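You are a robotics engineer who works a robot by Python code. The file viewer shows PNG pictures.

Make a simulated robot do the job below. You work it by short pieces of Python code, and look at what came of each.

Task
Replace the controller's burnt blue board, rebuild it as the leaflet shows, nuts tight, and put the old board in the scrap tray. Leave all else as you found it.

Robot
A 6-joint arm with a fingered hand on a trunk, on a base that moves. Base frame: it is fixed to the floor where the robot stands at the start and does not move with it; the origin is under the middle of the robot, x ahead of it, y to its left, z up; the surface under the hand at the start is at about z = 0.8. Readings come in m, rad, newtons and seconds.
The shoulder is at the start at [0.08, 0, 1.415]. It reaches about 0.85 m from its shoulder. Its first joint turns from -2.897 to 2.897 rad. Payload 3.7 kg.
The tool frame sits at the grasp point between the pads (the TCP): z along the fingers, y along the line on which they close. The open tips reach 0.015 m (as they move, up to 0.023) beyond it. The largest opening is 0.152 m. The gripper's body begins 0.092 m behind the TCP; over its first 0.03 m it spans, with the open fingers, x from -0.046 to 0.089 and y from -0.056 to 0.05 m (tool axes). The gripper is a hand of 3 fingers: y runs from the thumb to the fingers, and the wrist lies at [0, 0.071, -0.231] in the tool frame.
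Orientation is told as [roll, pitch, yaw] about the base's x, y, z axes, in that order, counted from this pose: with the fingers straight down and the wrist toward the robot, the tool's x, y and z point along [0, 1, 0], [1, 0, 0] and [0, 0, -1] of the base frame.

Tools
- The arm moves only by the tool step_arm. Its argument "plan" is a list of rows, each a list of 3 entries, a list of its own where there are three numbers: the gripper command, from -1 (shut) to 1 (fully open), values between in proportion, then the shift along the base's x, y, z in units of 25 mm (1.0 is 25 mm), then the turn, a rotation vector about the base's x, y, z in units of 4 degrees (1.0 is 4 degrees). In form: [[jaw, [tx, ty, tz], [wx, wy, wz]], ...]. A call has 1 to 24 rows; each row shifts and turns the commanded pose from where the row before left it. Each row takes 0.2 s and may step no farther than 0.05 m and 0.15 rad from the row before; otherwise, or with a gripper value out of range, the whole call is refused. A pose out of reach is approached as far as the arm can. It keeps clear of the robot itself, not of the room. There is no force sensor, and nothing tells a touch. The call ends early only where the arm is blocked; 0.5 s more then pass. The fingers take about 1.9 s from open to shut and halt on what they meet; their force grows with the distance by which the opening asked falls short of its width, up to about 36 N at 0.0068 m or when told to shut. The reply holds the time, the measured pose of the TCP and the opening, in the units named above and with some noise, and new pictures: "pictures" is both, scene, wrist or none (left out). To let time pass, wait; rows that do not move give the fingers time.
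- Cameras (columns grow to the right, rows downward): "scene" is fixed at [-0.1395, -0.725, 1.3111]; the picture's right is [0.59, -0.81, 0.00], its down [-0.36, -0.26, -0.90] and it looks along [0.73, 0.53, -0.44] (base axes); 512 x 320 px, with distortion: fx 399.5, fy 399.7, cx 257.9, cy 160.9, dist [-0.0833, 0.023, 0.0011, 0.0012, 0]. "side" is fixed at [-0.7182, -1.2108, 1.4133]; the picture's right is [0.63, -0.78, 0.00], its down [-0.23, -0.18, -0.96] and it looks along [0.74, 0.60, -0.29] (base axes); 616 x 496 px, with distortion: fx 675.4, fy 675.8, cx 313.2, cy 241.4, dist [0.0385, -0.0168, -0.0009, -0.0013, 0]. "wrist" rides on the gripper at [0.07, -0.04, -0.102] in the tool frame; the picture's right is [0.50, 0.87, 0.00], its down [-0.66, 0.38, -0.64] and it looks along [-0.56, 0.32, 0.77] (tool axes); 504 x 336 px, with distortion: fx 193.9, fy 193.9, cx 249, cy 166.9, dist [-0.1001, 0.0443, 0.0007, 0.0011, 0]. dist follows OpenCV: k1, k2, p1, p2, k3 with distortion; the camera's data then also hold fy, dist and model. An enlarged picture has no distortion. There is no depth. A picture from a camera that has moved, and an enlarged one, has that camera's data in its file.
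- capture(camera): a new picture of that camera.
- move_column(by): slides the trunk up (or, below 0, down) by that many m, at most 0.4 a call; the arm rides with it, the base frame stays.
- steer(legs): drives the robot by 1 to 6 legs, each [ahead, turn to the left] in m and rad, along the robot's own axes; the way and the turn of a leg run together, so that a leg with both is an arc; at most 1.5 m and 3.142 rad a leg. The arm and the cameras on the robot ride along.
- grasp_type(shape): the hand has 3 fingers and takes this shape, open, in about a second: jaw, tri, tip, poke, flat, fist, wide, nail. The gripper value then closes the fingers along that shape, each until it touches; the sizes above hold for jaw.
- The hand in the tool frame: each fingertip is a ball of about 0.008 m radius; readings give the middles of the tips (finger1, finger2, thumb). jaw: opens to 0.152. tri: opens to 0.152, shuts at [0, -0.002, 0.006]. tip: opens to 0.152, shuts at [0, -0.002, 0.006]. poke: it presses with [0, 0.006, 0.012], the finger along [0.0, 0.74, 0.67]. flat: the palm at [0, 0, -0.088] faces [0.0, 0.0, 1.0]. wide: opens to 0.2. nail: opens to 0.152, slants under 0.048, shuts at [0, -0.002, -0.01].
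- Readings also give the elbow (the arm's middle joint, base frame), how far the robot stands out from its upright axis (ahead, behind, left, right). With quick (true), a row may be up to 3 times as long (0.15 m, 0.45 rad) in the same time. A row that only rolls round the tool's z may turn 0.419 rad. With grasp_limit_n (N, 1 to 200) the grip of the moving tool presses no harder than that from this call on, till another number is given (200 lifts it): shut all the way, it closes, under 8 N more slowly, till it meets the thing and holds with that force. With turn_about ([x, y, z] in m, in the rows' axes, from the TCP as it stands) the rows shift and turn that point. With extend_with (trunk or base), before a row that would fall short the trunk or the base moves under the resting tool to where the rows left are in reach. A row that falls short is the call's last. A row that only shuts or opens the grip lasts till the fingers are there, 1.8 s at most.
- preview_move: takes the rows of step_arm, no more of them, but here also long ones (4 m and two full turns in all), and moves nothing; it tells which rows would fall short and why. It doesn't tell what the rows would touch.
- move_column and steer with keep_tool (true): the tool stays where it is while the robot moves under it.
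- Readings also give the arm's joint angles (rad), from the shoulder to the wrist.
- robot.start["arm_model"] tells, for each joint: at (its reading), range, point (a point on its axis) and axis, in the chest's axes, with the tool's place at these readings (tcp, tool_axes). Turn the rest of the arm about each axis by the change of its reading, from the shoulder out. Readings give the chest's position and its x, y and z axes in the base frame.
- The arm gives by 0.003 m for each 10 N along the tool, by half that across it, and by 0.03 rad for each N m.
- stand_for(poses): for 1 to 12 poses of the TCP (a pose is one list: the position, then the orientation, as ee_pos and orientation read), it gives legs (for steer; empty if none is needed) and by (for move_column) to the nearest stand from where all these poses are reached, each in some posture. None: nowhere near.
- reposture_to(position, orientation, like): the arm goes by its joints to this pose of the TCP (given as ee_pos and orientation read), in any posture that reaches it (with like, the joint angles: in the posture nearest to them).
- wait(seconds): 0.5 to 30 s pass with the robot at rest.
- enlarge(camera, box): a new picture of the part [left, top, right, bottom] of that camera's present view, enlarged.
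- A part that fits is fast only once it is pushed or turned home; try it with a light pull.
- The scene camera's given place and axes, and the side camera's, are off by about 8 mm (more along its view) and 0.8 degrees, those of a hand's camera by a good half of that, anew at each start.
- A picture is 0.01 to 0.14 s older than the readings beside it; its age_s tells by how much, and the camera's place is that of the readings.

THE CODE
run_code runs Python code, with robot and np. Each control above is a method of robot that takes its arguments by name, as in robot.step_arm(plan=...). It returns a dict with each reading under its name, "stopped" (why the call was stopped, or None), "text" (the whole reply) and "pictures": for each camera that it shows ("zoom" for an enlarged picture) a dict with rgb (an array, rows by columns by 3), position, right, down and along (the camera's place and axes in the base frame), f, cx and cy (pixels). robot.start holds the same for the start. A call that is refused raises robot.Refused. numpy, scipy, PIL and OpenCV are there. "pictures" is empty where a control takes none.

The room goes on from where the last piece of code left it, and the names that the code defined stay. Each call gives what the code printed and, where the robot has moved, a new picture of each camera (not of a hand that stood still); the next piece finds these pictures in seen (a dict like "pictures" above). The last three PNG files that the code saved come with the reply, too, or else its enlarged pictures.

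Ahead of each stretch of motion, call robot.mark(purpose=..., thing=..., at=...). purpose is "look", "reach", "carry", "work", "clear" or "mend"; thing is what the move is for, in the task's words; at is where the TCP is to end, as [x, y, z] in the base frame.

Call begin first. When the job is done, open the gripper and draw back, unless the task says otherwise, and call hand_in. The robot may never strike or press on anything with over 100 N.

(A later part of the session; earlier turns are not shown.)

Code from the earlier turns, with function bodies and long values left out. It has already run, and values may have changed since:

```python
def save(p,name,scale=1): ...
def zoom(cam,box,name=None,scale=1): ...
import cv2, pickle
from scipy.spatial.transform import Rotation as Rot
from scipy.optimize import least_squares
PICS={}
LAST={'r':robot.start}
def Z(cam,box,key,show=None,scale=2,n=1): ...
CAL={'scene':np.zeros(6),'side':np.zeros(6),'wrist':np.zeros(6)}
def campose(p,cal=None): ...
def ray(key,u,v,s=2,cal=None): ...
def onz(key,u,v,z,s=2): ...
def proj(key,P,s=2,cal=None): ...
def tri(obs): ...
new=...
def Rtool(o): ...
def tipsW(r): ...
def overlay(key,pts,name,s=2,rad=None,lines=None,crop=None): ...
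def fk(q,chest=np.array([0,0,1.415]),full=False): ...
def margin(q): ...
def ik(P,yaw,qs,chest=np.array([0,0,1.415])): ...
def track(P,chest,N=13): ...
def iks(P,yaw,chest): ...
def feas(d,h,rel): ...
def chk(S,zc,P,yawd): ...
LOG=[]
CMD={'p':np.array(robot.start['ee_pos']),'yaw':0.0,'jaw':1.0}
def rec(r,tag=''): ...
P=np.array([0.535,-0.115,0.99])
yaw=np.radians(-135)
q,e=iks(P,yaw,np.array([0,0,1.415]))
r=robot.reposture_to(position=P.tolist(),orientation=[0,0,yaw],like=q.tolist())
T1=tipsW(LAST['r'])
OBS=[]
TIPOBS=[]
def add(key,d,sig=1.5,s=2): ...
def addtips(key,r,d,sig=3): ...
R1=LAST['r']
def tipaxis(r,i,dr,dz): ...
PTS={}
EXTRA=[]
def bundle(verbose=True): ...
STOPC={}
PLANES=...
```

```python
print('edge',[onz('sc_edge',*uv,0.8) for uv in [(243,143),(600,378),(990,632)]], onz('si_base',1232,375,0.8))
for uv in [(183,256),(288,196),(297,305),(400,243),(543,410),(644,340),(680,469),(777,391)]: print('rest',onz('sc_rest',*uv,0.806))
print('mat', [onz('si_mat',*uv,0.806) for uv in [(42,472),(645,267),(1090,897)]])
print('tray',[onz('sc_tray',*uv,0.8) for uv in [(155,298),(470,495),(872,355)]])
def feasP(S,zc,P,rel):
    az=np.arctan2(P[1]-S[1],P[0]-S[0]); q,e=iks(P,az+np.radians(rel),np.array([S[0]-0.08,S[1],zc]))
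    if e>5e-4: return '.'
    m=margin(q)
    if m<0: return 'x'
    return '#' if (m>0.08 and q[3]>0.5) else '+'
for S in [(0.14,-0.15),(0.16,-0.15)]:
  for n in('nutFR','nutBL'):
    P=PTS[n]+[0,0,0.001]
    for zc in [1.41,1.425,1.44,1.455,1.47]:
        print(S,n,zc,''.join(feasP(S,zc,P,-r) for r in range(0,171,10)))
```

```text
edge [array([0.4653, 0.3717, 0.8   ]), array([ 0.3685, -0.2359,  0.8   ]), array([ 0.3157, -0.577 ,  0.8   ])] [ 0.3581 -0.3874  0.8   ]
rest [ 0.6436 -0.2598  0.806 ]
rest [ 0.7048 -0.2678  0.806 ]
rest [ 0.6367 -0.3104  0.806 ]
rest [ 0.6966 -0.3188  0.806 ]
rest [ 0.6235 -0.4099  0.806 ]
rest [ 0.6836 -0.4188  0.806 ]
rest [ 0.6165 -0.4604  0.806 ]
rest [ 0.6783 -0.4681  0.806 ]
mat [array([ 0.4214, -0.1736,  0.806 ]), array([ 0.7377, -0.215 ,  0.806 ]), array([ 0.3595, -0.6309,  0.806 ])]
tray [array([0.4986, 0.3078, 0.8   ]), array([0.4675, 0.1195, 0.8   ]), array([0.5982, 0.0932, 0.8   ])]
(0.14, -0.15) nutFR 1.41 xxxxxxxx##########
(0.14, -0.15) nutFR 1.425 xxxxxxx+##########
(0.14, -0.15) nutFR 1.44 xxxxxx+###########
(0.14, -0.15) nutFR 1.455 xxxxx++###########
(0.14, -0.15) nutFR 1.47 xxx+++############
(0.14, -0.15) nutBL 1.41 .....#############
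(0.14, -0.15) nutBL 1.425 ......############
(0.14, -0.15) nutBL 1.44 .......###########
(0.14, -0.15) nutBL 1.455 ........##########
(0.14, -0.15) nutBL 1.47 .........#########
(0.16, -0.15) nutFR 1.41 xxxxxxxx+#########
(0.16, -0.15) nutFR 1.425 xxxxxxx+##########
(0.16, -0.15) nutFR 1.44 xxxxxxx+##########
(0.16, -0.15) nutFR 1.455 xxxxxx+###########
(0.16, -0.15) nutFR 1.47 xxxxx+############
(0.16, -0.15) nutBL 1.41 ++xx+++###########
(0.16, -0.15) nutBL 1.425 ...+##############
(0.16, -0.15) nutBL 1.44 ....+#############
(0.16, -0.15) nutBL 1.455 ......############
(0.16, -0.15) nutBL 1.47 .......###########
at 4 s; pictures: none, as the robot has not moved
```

```python
robot.mark(purpose='reach',thing='the front nut of the controller',at=[0.538,-0.130,0.883])
r=robot.steer(legs=[[0,-1.13],[0.166,0],[0,0.95]],keep_tool=True); rec(r,'drive'); print(r['text'])
if not r['stopped']:
    r=robot.move_column(by=0.05,keep_tool=True); rec(r,'col')
```

```text
drive t=25.1 pos [ 0.5342 -0.1099  0.9905] ori [ 0.001  0.002 -2.345] err mm [-0.8  5.1  0.5] dyaw 0.011 open 0.1518 stopped None
   q [-0.192, 0.209, 0.0, 2.021, 0.468, -1.676, 2.552] chest [0.0718, -0.1547, 1.4145] tips [[0.0725, 0.042, 0.0052], [-0.0734, 0.0417, 0.006], [-0.0003, -0.0839, 0.0057]]
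clock: 25.1
ee_pos: [0.5342, -0.1099, 0.9905]
orientation: [0.001, 0.002, -2.345]
opening: 0.1518
shape: jaw
fingertips: [[0.0725, 0.042, 0.0052], [-0.0734, 0.0417, 0.006], [-0.0003, -0.0839, 0.0057]]
joint angles: [-0.192, 0.209, 0.0, 2.021, 0.468, -1.676, 2.552]
elbow: [0.2583, -0.1652, 1.088]
trunk travel left (down, up): [-0.775, 0.065]
robot x, y, heading: [0.0743, -0.1545, -0.172]
stands out: [0.558, 0.268, 0.304, 0.304]
chest position: [0.0718, -0.1547, 1.4145]
chest axes: [[0.9858, -0.1676, -0.0001], [0.1676, 0.9858, 0.0], [0.0001, -0.0001, 1.0]]
col t=26.5 pos [ 0.5341 -0.1101  0.9902] ori [ 0.001  0.002 -2.345] err mm [-0.9  4.9  0.2] dyaw 0.011 open 0.1518 stopped None
   q [-0.194, 0.148, 0.0, 1.901, 0.466, -1.515, 2.47] chest [0.073, -0.1553, 1.4629] tips [[0.0725, 0.042, 0.0052], [-0.0734, 0.0417, 0.006], [-0.0003, -0.0839, 0.0057]]
at 27 s; pictures: scene, wrist, side
```

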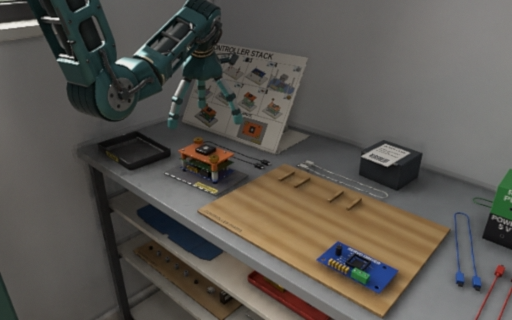

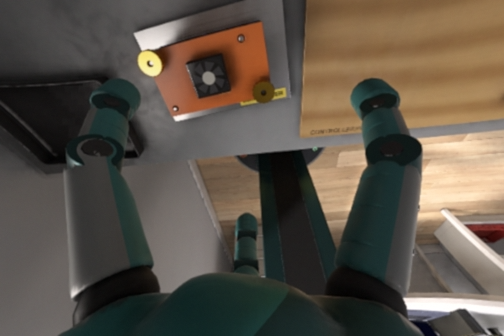

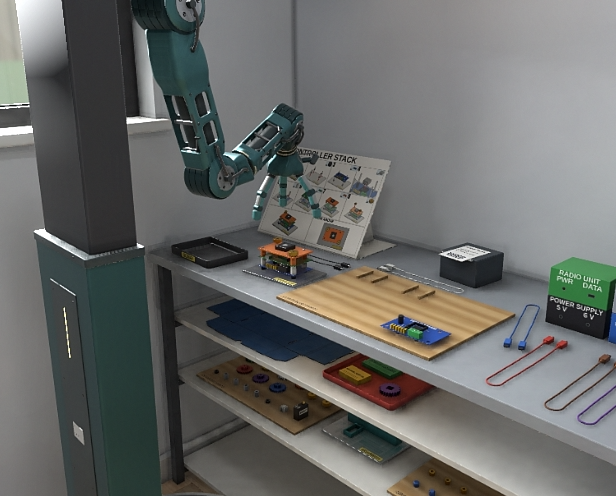

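```python
Z('wrist',[120,0,310,127],'w2',n=2)
overlay('w2',[PTS[n] for n in['nutBL','nutFR','oFL','oBR','fan','pFL','pBR','plFL','plFR','plBR']],'a.png')
def unw(a): return a
def rows_to(way,cmd=None):
    # way: list of dict(p,yaw,jaw,v (m/row),w (rad/row),n)
    c=dict(cmd or CMD); c['p']=c['p'].copy(); rows=[]
    for w in way:
        p=np.array(w.get('p',c['p']),float)+np.array(w.get('dp',[0,0,0])); y=w.get('yaw',c['yaw'])+w.get('dyaw',0); j=w.get('jaw',c['jaw'])
        dp=p-c['p']; dy=y-c['yaw']
        n=w.get('n') or max(1,int(np.ceil(max(np.linalg.norm(dp)/w.get('v',0.03),abs(dy)/w.get('w',0.14))-1e-6)))
        for k in range(n): rows.append([float(j),(dp/n/0.025).tolist(),[0.,0.,float(dy/n/np.radians(4))]])
        c.update(p=p,yaw=y,jaw=j)
    return rows,c
def J(op): return float(np.clip(op/0.076-1,-1,1))
def go(way,tag='',**kw):
    rows,c=rows_to(way); r=None
    for i in range(0,len(rows),24):
        ch=rows[i:i+24]; r=robot.step_arm(plan=ch,**kw)
        if r['stopped']:
            print('STOPPED',r['text']); CMD.update(p=np.array(r['ee_pos']),yaw=CMD['yaw']+((r['orientation'][2]-CMD['yaw']+np.pi)%(2*np.pi)-np.pi),jaw=ch[-1][0]); rec(r,tag); raise RuntimeError('stopped')
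        CMD['p']=CMD['p']+np.sum([x[1] for x in ch],0)*0.025; CMD['yaw']+=np.sum([x[2][2] for x in ch])*np.radians(4); CMD['jaw']=ch[-1][0]
    return rec(r,tag)
def prev(way):
    rows,c=rows_to(way); r=robot.preview_move(plan=rows[:24]); print(len(rows),r['text'])
CMD.update(p=np.array([0.5341,-0.1100,0.9903]),yaw=-2.345)
N=PTS['nutFR']
prev([dict(p=[N[0],N[1],0.883],yaw=np.radians(-163),jaw=J(0.04)),dict(yaw=np.radians(-40),w=0.2)])
prev([dict(p=[N[0],N[1],0.883],yaw=np.radians(-163),jaw=J(0.04)),dict(yaw=np.radians(170),w=0.4)])
```

```text
15 every row is in reach
fingertips at the last pose, as now bent (base frame): [[0.618, -0.1, 0.877], [0.524, -0.212, 0.877], [0.474, -0.075, 0.877]]
19 would fall short: row 10, 11, 12, 13, 14 (row 10: joint 5 at its end (1 is at the shoulder); short by 0.001 m and 0.122 rad; another posture of the arm reaches the last pose; with extend_with the robot looks for a place from which the rows are in reach)
fingertips at the last pose, as now bent (base frame): [[0.485, -0.194, 0.877], [0.51, -0.05, 0.877], [0.621, -0.144, 0.877]]
at 27 s; pictures: scene, wrist, side, a.png
```

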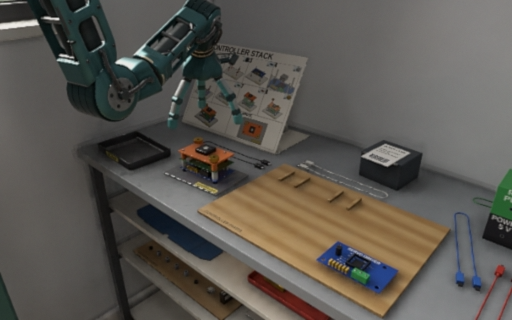

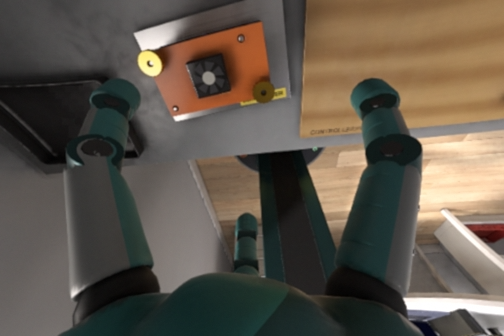

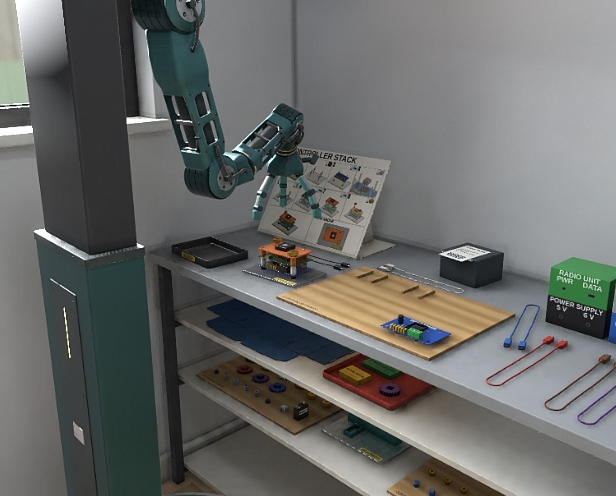

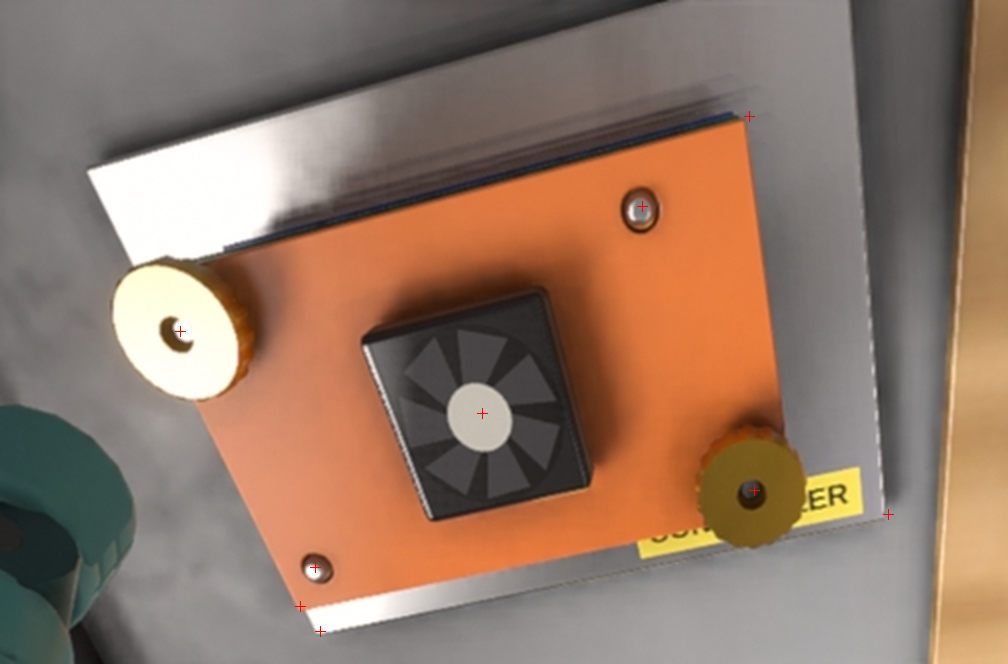

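```python
add('w2',dict(nutBL=(177,334),nutFR=(752,494),oFL=(301,611),oBR=(744,121),fan=(479,417),pFL=(314,570),pBR=(639,210),plFL=(321,634),plFR=(887,517),bBR=(735,113)))
for uv in [(362,340),(547,291),(591,487),(429,520)]: 
    P=onz('w2',*uv,PTS['fan'][2]); print('fan',P,np.linalg.norm((P-PTS['nutFR'])[:2]),np.linalg.norm((P-PTS['nutBL'])[:2]))
print('nut dia',np.linalg.norm(onz('w2',699,494,0.8823)-onz('w2',805,494,0.8823)))
robot.mark(purpose='reach',thing='the front nut',at=[N[0],N[1],0.8845])
go([dict(p=[N[0],N[1],0.915],yaw=np.radians(-163),jaw=J(0.032),n=8)],'above nutFR')
Z('wrist',[130,10,370,170],'w3','a.png',n=2)
Z('side',[235,212,338,295],'si3',n=2); Z('scene',[163,120,249,174],'sc3',n=2)
overlay('si3',[tipaxis(LAST['r'],i,0.0024,0.0027) for i in range(3)],'b.png',rad=0.0108)
overlay('sc3',[tipaxis(LAST['r'],i,0.0024,0.0027) for i in range(3)],'c.png',rad=0.0108)
```

```text
fan [ 0.5878 -0.0574  0.8813] 0.08774207686585096 0.03644725883220722
fan [ 0.5866 -0.0973  0.8813] 0.0582887876147071 0.07571212091640872
fan [ 0.5477 -0.0941  0.8813] 0.03694688017828216 0.08774417217302637
fan [ 0.5498 -0.0554  0.8813] 0.07531955404995395 0.05872089008154733
nut dia 0.02406100769163799
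above nutFR t=28.6 pos [ 0.5374 -0.1279  0.9152] ori [ 0.     0.002 -2.838] err mm [-0.8  1.9  0.2] dyaw 0.007 open 0.0412 stopped None
   q [-0.223, 0.061, 0.0, 1.719, 0.178, -1.103, 2.869] chest [0.073, -0.1553, 1.4629] tips [[0.0236, 0.0136, 0.0067], [-0.0232, 0.0133, 0.0069], [0.0, -0.0342, 0.0064]]
at 29 s; pictures: scene, wrist, side, a.png, b.png, c.png
```

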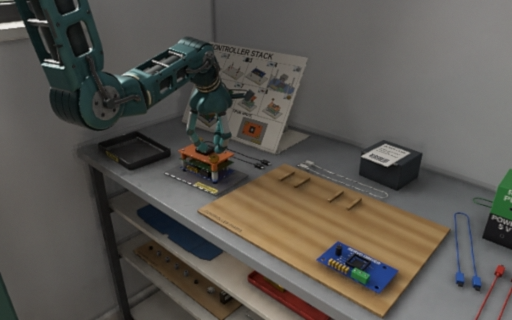

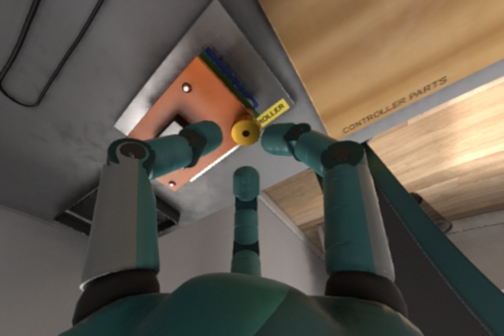

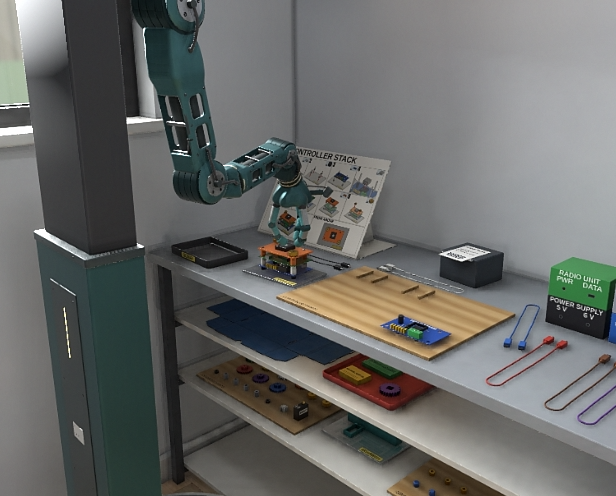

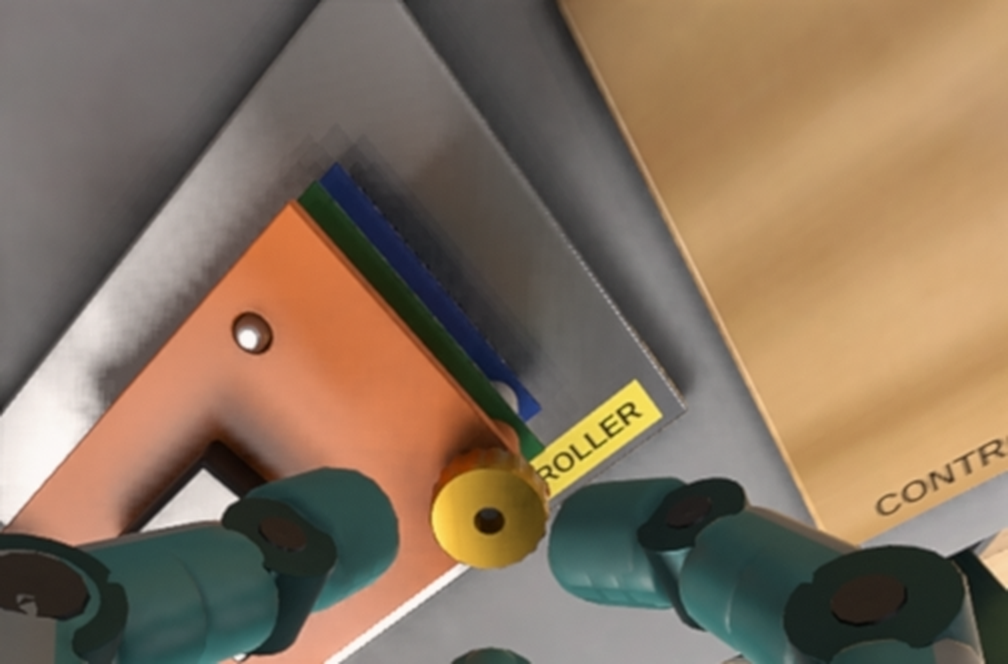

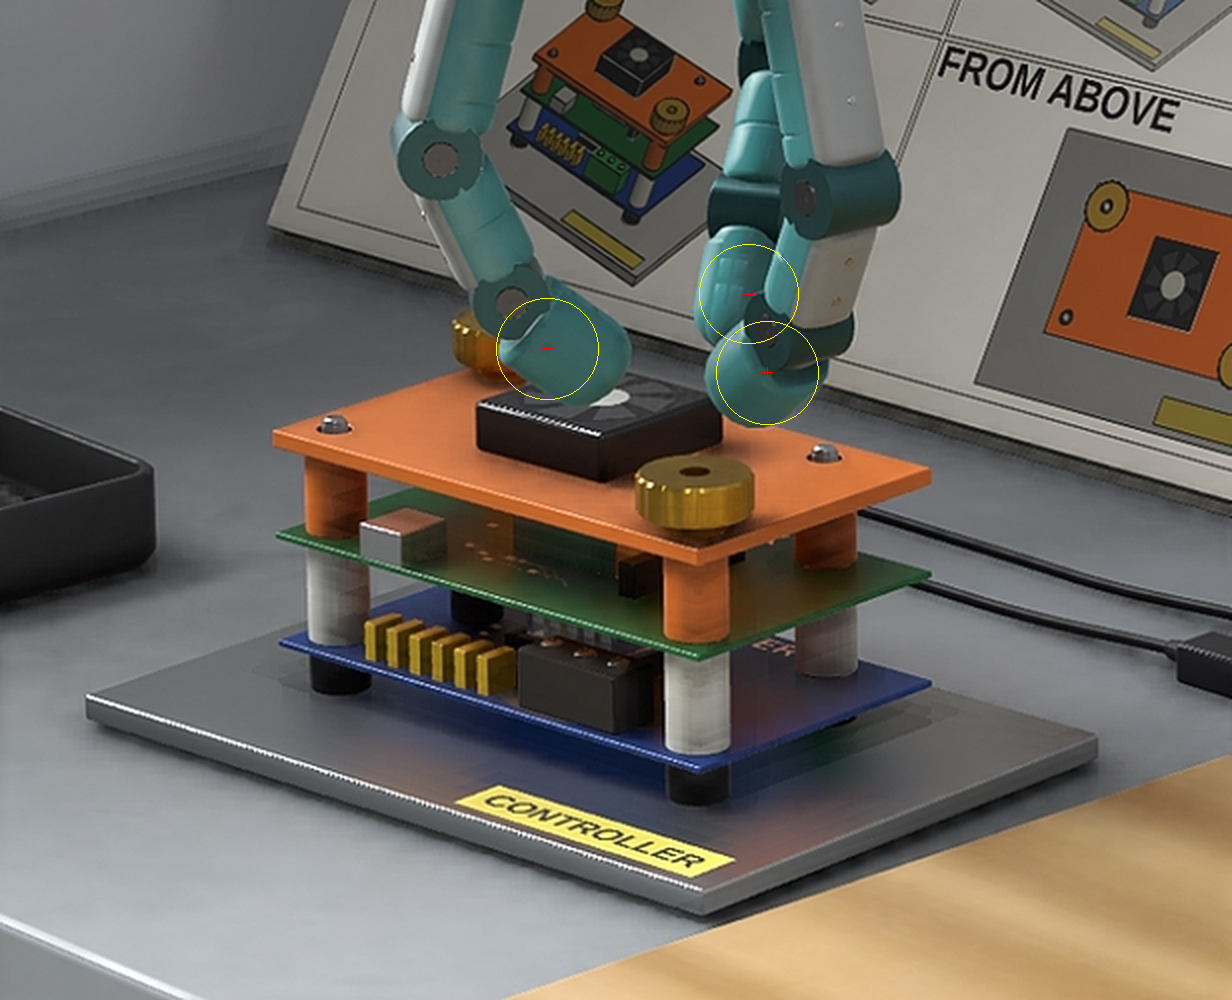

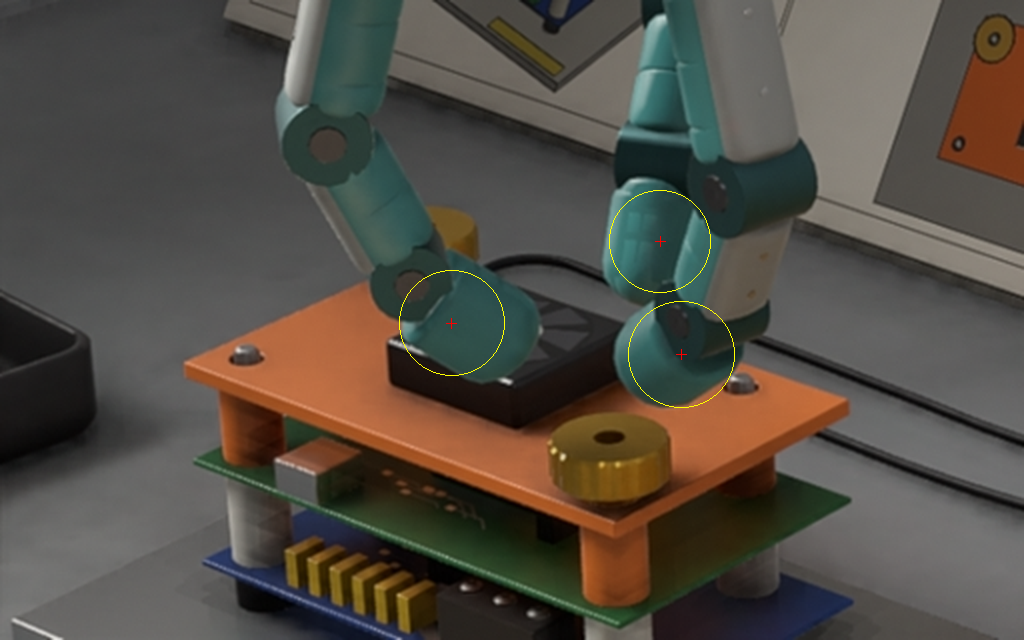

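```python
r=robot.wait(seconds=0.5); rec(r,'settled')
Z('wrist',[130,60,370,220],'w3b','a.png',n=2)
Z('side',[235,190,338,273],'si3b',n=2); Z('scene',[163,105,259,165],'sc3b',n=2)
overlay('si3b',tipsW(r),'b.png',rad=0.008)
overlay('w3b',tipsW(r),'a.png',rad=0.008)
overlay('sc3b',tipsW(r),'c.png',rad=0.008)
```

```text
settled t=29.4 pos [ 0.5373 -0.128   0.9154] ori [ 0.002  0.002 -2.837] err mm [-0.9  1.8  0.4] dyaw 0.008 open 0.0302 stopped None
   q [-0.223, 0.061, 0.0, 1.721, 0.178, -1.103, 2.868] chest [0.073, -0.1553, 1.4629] tips [[0.0143, 0.0086, 0.0024], [-0.0134, 0.0089, 0.0025], [0.0004, -0.0206, 0.0036]]
at 29 s; pictures: scene, wrist, side, b.png, a.png, c.png
```

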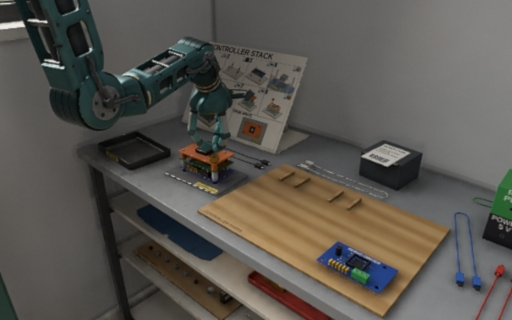

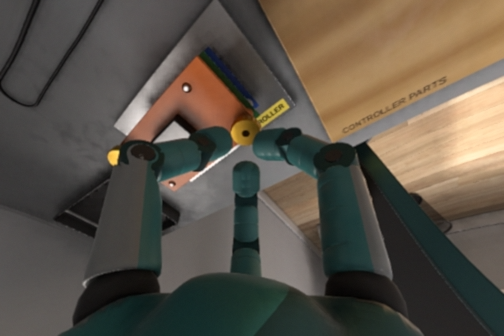

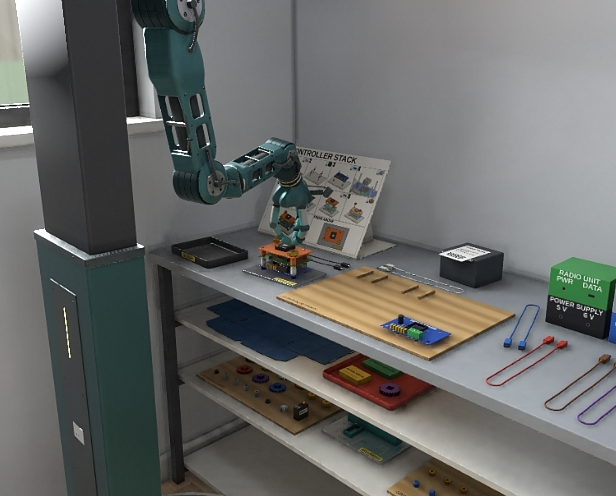

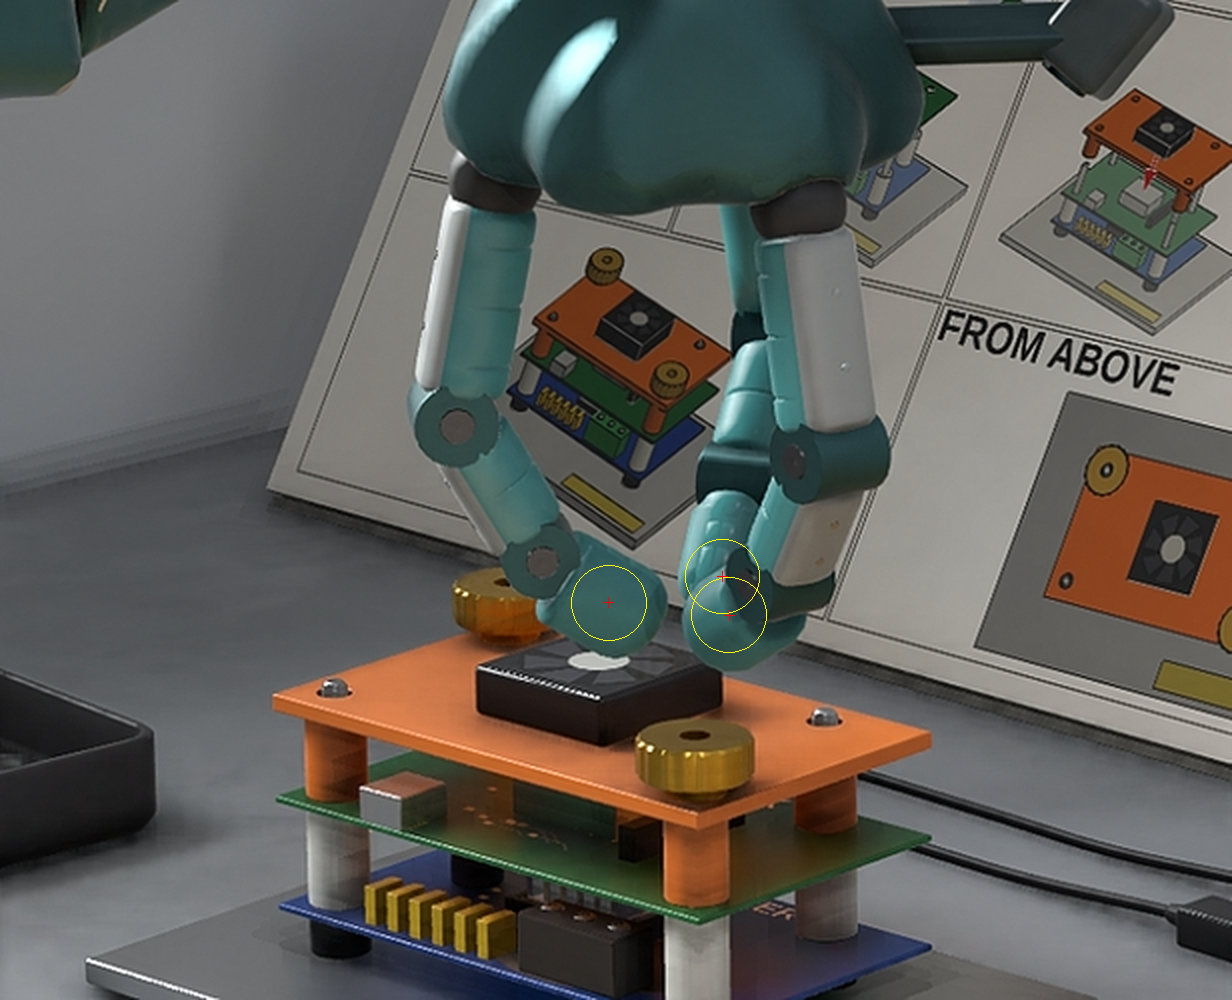

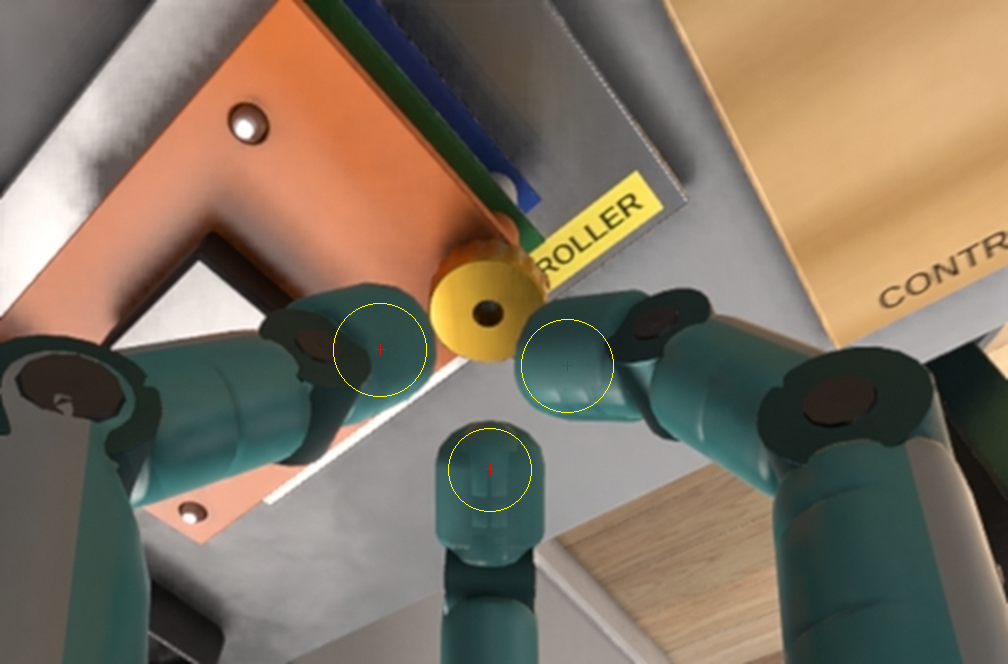

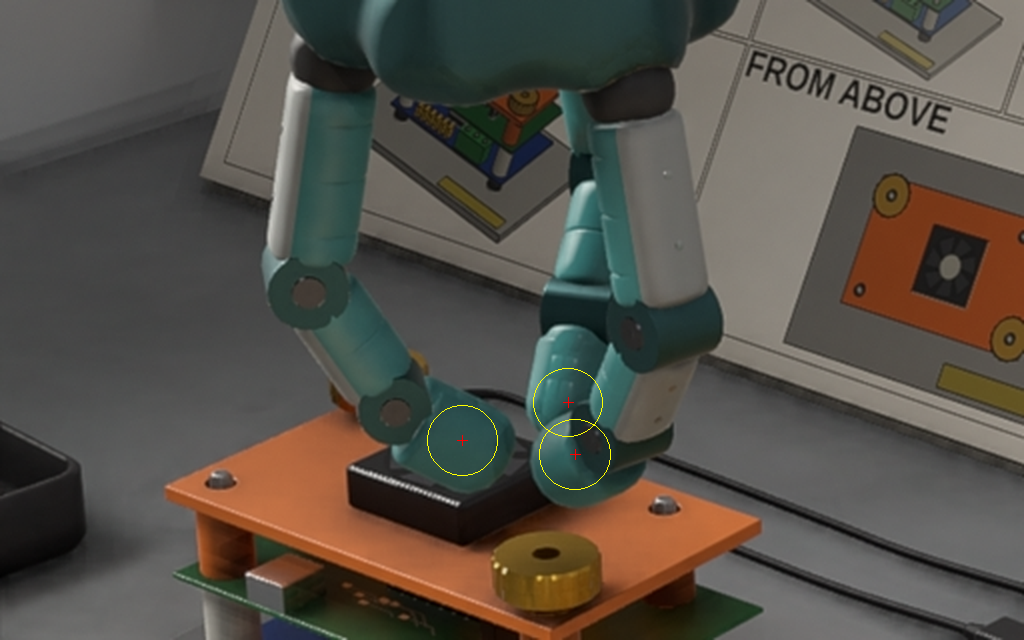

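```python
add('w3',dict(nutFR=(489,520),oBR=(292,204),pBR=(249,335),plFR=(685,407),bBR=(337,164),gBR=(317,182),bFR=(540,409)))
bundle()
Z('wrist',[207,120,291,176],'w3c',n=2); overlay('w3c',tipsW(LAST['r']),'a.png',rad=0.008)
Z('side',[265,212,315,252],'si3c',n=3); overlay('si3c',tipsW(LAST['r']),'b.png',rad=0.008)
p=PICS['w3b']['rgb']; q=Z('wrist',[130,60,370,220],'tmp',n=2)['rgb']; print(np.abs(p-q).mean(),np.abs(cv2.GaussianBlur(p-q,(0,0),2)).max())
```

```text
cost 26.6 n 123 tip [0.0024 0.0027]
scene [ 2.  -2.8  4.9 -2.2 20.7  7.2] sd [1.5 1.5 2.5 1.6 1.7 1.7]
side [-1.2  1.1  2.4 -0.6  4.5  7.4] sd [2.7 2.2 5.  1.4 1.7 1.5]
wrist [ 1.5  1.5 -7.3  0.1 -0.1  1.4] sd [1.  1.  1.1 2.3 3.3 2.3]
sc0 rms 0.7 []
sc_new rms 0.4 []
si0 rms 0.7 []
si_new rms 0.4 []
w1 rms 0.7 []
w2 rms 0.8 []
w3 rms 0.9 []
w_new rms 0.7 []
[('si_t1', 1, array([1.3, 3. ])), ('si_t1', 2, array([ 1.7, -1.1])), ('si_t1', 0, array([ 2.5, -5.4])), ('si_t0', 2, array([0.5, 0.3])), ('si_t0', 1, array([1.2, 0.5])), ('sc_t0', 2, array([ 0.5, -0.9])), ('sc_t0', 1, array([-0.7,  1.7]))]
bBR [ 0.6035 -0.1418  0.8192] [0.6 0.6 1.2]
bFL [ 0.5344 -0.008   0.8192] [1.  1.1 1.3]
bFR [ 0.5287 -0.1379  0.8192] [0.6 0.7 1.2]
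fan [ 0.5691 -0.0752  0.881 ] [0.6 0.7 1.2]
gBR [ 0.6035 -0.1418  0.8447] [0.7 0.7 1.2]
gFL [ 0.5346 -0.0082  0.8447] [1.1 1.3 1.3]
gFR [ 0.5285 -0.1382  0.8447] [1.  0.9 1.3]
nBL [ 0.4859 -0.4921  0.8162] [1.  0.6 1.4]
nBR [ 0.4687 -0.6206  0.816 ] [1.1 1.  1.4]
nFL [ 0.411 -0.482  0.816] [0.9 0.5 1.4]
nFR [ 0.3939 -0.6107  0.8162] [1.  0.8 1.4]
nhBR [ 0.4621 -0.5968  0.8161] [1.1 0.9 1.4]
nhFL [ 0.4193 -0.4929  0.8162] [0.9 0.6 1.4]
nhFR [ 0.4047 -0.6023  0.8162] [1.  0.8 1.4]
nutBL [ 0.5994 -0.0214  0.8822] [0.7 0.8 1.2]
nutFR [ 0.5387 -0.1291  0.8821] [0.6 0.6 1.2]
oBR [ 0.6037 -0.1419  0.8689] [0.7 0.6 1.2]
oFL [ 0.5342 -0.0086  0.8691] [0.7 0.9 1.2]
oFR [ 0.5276 -0.139   0.8689] [0.9 0.9 1.2]
pBR [ 0.5954 -0.1183  0.8712] [0.7 0.6 1.2]
pFL [ 0.5437 -0.0186  0.8715] [0.7 0.8 1.2]
plBR [ 0.6227 -0.1737  0.8079] [1.  0.8 1.3]
plFL [0.5032 0.0222 0.8078] [0.7 1.  1.2]
plFR [ 0.4957 -0.1671  0.8078] [0.6 0.7 1.2]
0.62374 1.1041043
at 29 s; pictures: a.png, b.png
```

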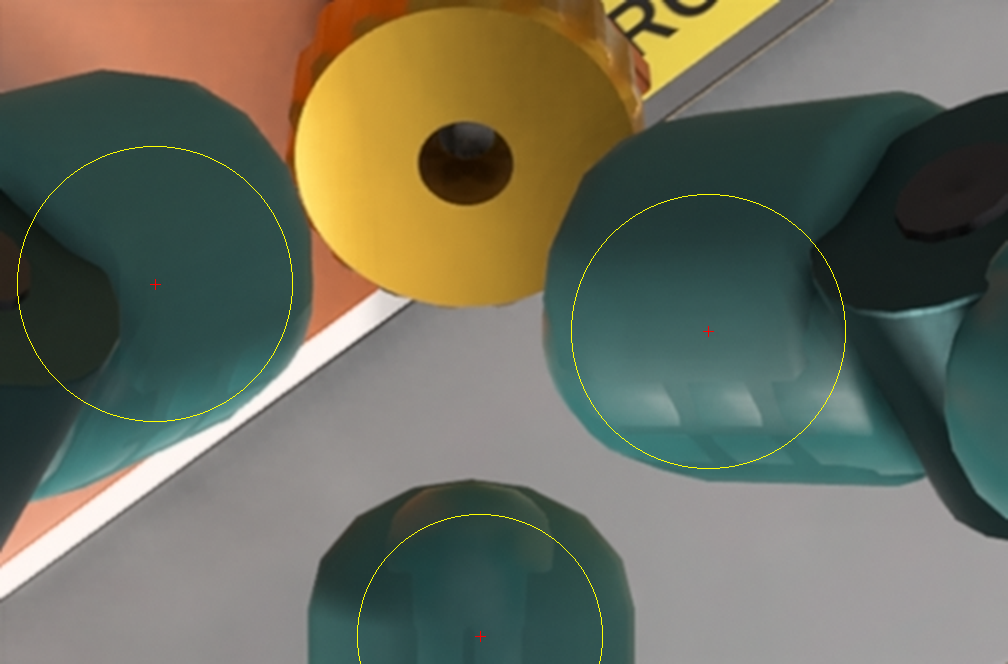

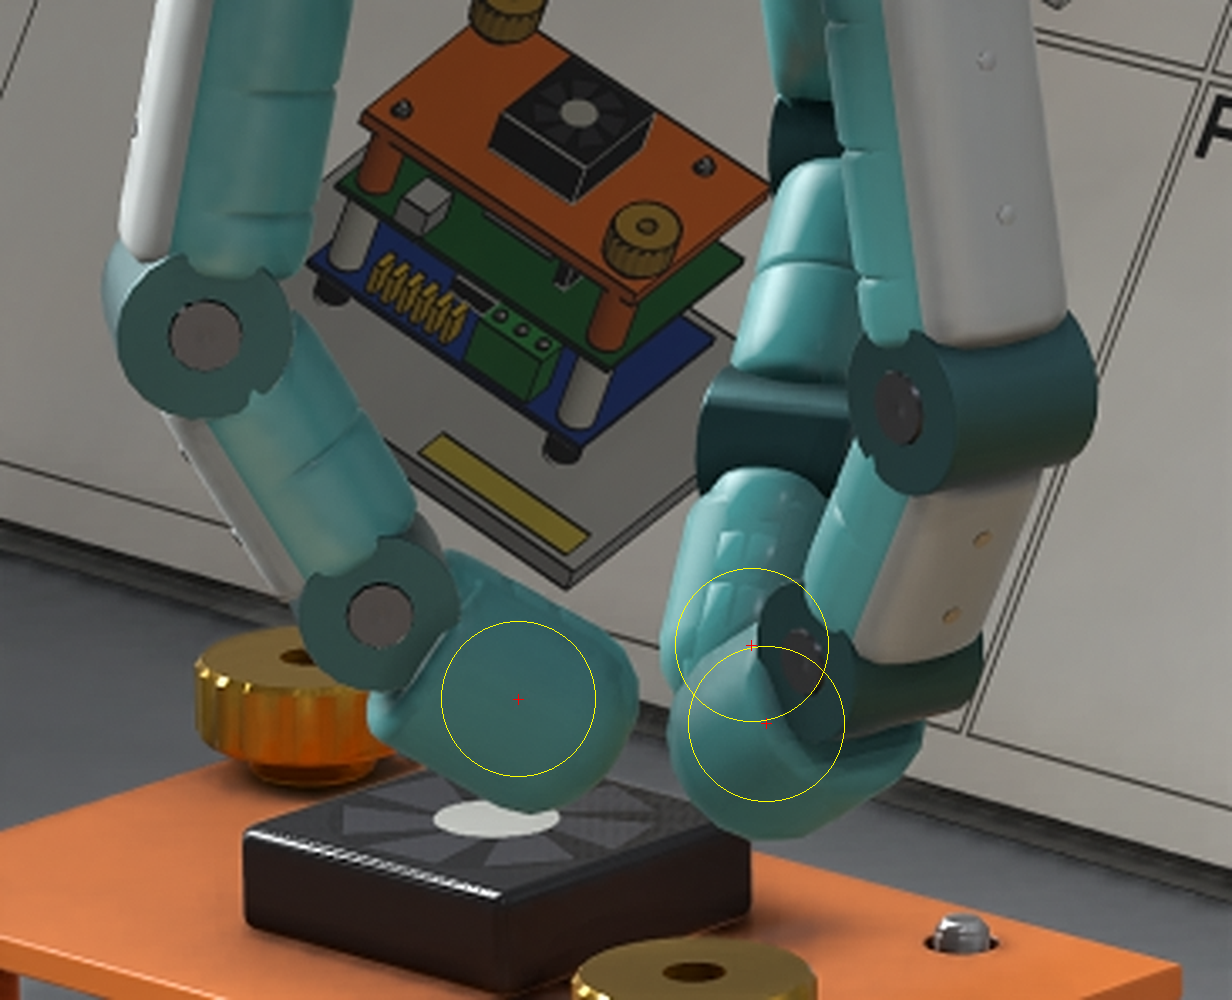

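```python
def wrap(a): return (a+np.pi)%(2*np.pi)-np.pi
CMD['tilt']=np.zeros(2)
def sync(tilt=True):
    r=LAST['r']; CMD['p']=np.array(r['ee_pos']); o=r['orientation']; CMD['yaw']+=wrap(o[2]-CMD['yaw'])
    t=(Rot.from_euler('z',o[2]).apply([o[0],o[1],0]))[:2]
    CMD['tilt']=t if (tilt and np.linalg.norm(t)>0.0035) else np.zeros(2)
_rows_to=rows_to
def rows_to(way,cmd=None):
    c=dict(cmd or CMD); c['p']=c['p'].copy(); rows=[]; t=np.array(c.get('tilt',[0,0]),float)
    for w in way:
        p=np.array(w.get('p',c['p']),float)+np.array(w.get('dp',[0,0,0])); 
        if 'z' in w: p[2]=w['z']
        y=w.get('yaw',c['yaw'])+w.get('dyaw',0); j=w.get('jaw',c['jaw'])
        dp=p-c['p']; dy=y-c['yaw']; dt=-t+np.array(w.get('dtilt',[0,0])); t=np.zeros(2)
        n=w.get('n') or max(1,int(np.ceil(max(np.linalg.norm(dp)/w.get('v',0.03),abs(dy)/w.get('w',0.14))-1e-6)))
        prof=np.full(n,1/n)
        if w.get('ease') and n>=3:
            prof=np.ones(n); prof[0]=prof[-1]=0.5; prof/=prof.sum()
        for k in range(n):
            tt=dt/np.radians(4) if k==0 else np.zeros(2)
            rows.append([float(j),(dp*prof[k]/0.025).tolist(),[float(tt[0]),float(tt[1]),float(dy*prof[k]/np.radians(4))]])
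        c.update(p=p,yaw=y,jaw=j)
    return rows,c
_go=go
def go(way,tag='',**kw):
    try: return _go(way,tag,**kw)
    finally: CMD['tilt']=np.zeros(2)
def rad(r=None):
    t=np.array((r or LAST['r'])['fingertips']); return np.round(np.hypot(t[:,0],t[:,1])*1000,1),np.round(t[:,2]*1000,1)
def boxat(cam,P,wpx):
    info={'scene':(512,320),'side':(616,496),'wrist':(504,336)}[cam]
    r=robot.capture(camera=cam); p=dict(r['pictures'][cam]); p['cam']=cam; o,R=campose(p); q=(np.array(P)-o)@R
    x,y=q[0]/q[2],q[1]/q[2]; k1,k2=p['dist'][:2]; r2=x*x+y*y; d=1+k1*r2+k2*r2*r2
    u,v=x*d*p['f']+p['cx'],y*d*p['f']+p['cy']; h=wpx*info[1]/info[0]
    u=np.clip(u,wpx/2,info[0]-wpx/2); v=np.clip(v,h/2,info[1]-h/2)
    return [u-wpx/2,v-h/2,u+wpx/2,v+h/2]
def ZA(cam,P,wpx,key,show=None,n=2): return Z(cam,boxat(cam,P,wpx),key,show,n=n)
sync(); N=PTS['nutFR']
go([dict(p=[N[0],N[1],0.908],jaw=J(0.046),n=2),dict(z=0.890,n=3)],'around nutFR'); print(rad())
ZA('side',N,50,'si4',n=3); overlay('si4',tipsW(LAST['r']),'a.png',rad=0.008)
ZA('wrist',N,120,'w4'); overlay('w4',list(tipsW(LAST['r']))+[N],'b.png',rad=0.008)
```

```text
around nutFR t=30.7 pos [ 0.5412 -0.1313  0.8897] ori [ 0.001  0.    -2.847] err mm [ 2.5 -2.2 -0.3] dyaw -0.010 open 0.0466 stopped None
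   q [-0.22, 0.066, 0.0, 1.62, 0.183, -1.009, 2.854] chest [0.0732, -0.1553, 1.4629] tips [[0.0267, 0.0158, 0.0051], [-0.0269, 0.0157, 0.0065], [0.0003, -0.031, 0.0051]]
(array([31. , 31.1, 31. ]), array([5.1, 6.5, 5.1]))
at 31 s; pictures: scene, wrist, side, a.png, b.png
```

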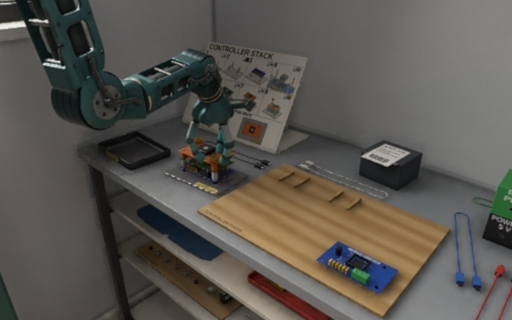

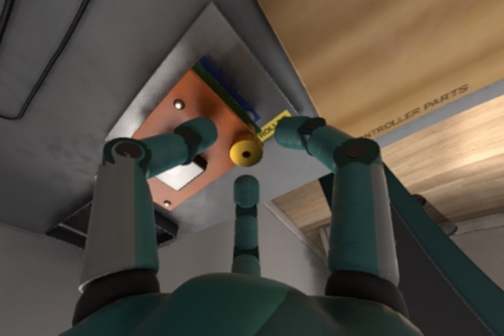

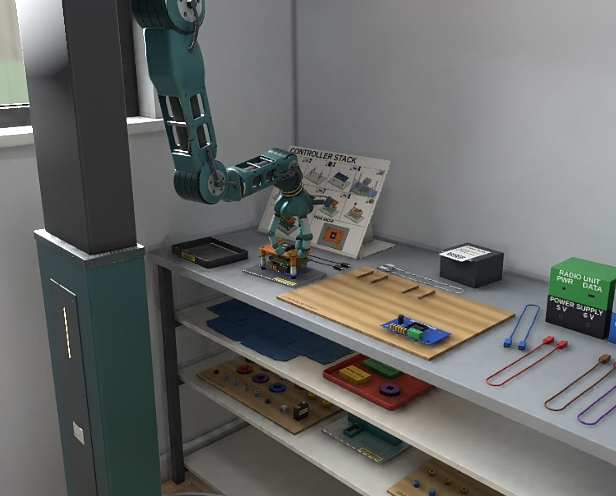

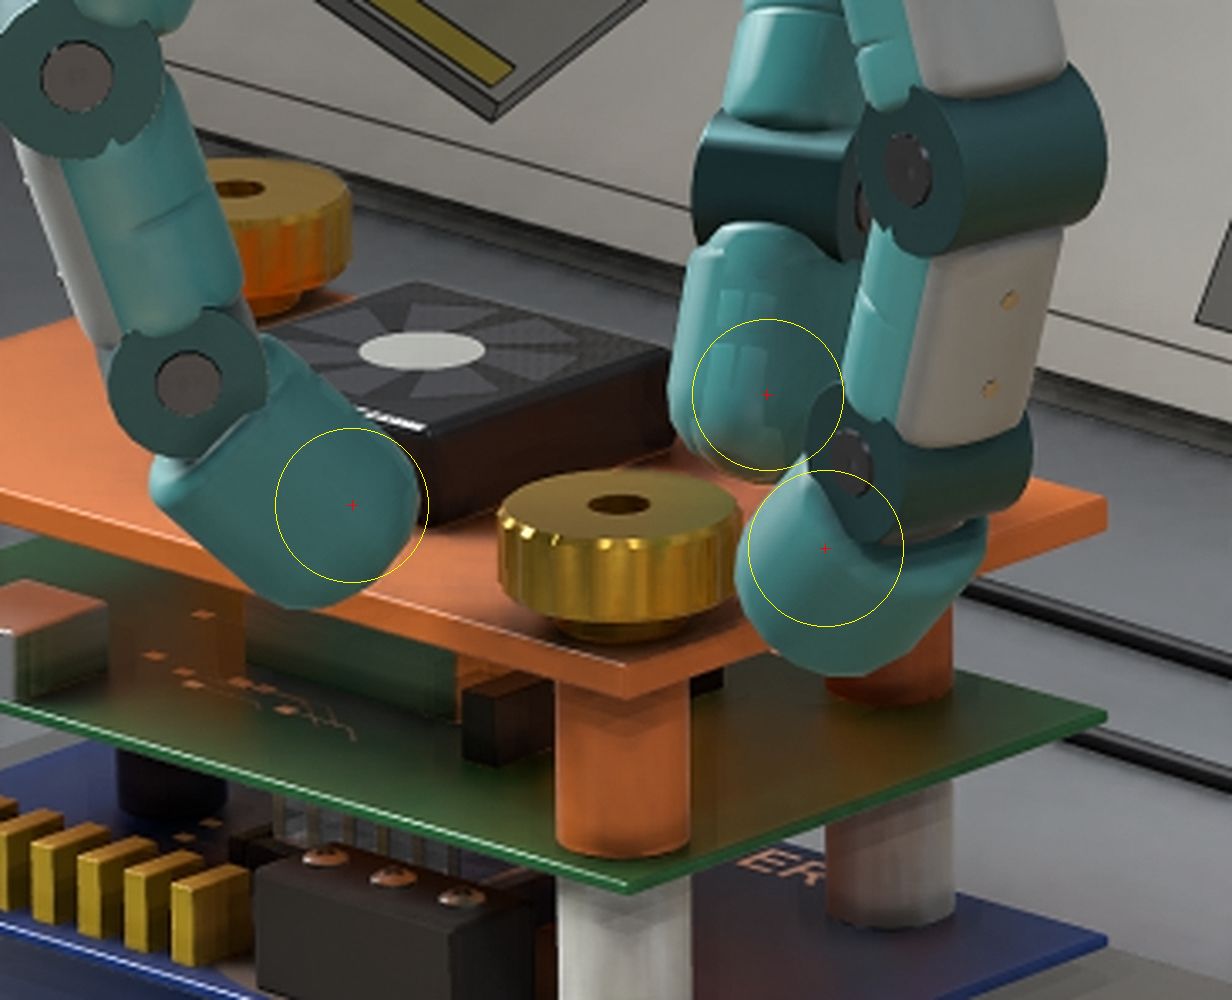

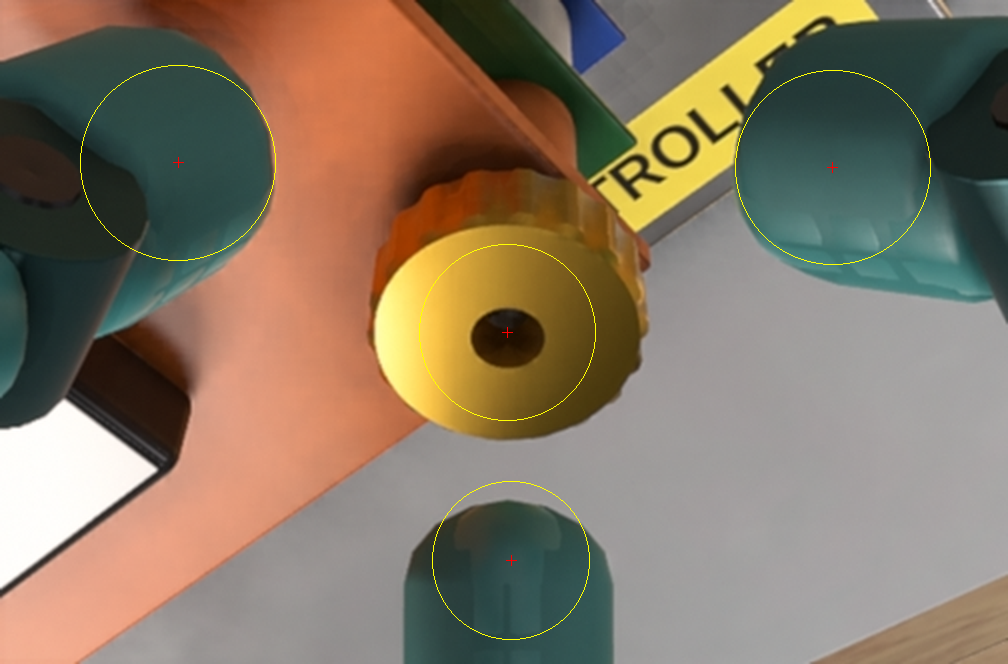

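```python
INT={'p':np.array([0.5396,-0.1309,0.8896]),'yaw':np.radians(-163)}
def go(way,tag='',**kw):
    p0=CMD['p'].copy(); y0=CMD['yaw']
    try: r=_go(way,tag,**kw)
    except RuntimeError:
        INT['p']=CMD['p'].copy(); INT['yaw']=CMD['yaw']; raise
    finally: CMD['tilt']=np.zeros(2)
    INT['p']=INT['p']+CMD['p']-p0; INT['yaw']+=CMD['yaw']-y0
    print('   vs internal mm',np.round((np.array(r['ee_pos'])-INT['p'])*1000,1),'yaw %.3f'%wrap(r['orientation'][2]-INT['yaw']),'rad',*rad(r))
    return r
sync()
go([dict(p=[N[0],N[1],0.8885],n=2)],'centre')
ZA('side',N,50,'si5',n=3); overlay('si5',tipsW(LAST['r']),'a.png',rad=0.008)
ZA('wrist',N,120,'w5'); overlay('w5',list(tipsW(LAST['r']))+[N],'b.png',rad=0.008)
```

```text
centre t=31.6 pos [ 0.5377 -0.1279  0.8892] ori [ 0.001  0.002 -2.847] err mm [-1.   1.2  0.7] dyaw 0.000 open 0.0466 stopped None
   q [-0.23, 0.058, 0.0, 1.627, 0.176, -1.005, 2.866] chest [0.0729, -0.1553, 1.4629] tips [[0.0267, 0.0158, 0.0051], [-0.0269, 0.0157, 0.0065], [0.0003, -0.031, 0.0051]]
   vs internal mm [0.6 0.8 0.8] yaw -0.002 rad [31.  31.1 31. ] [5.1 6.5 5.1]
at 32 s; pictures: scene, wrist, side, a.png, b.png
```

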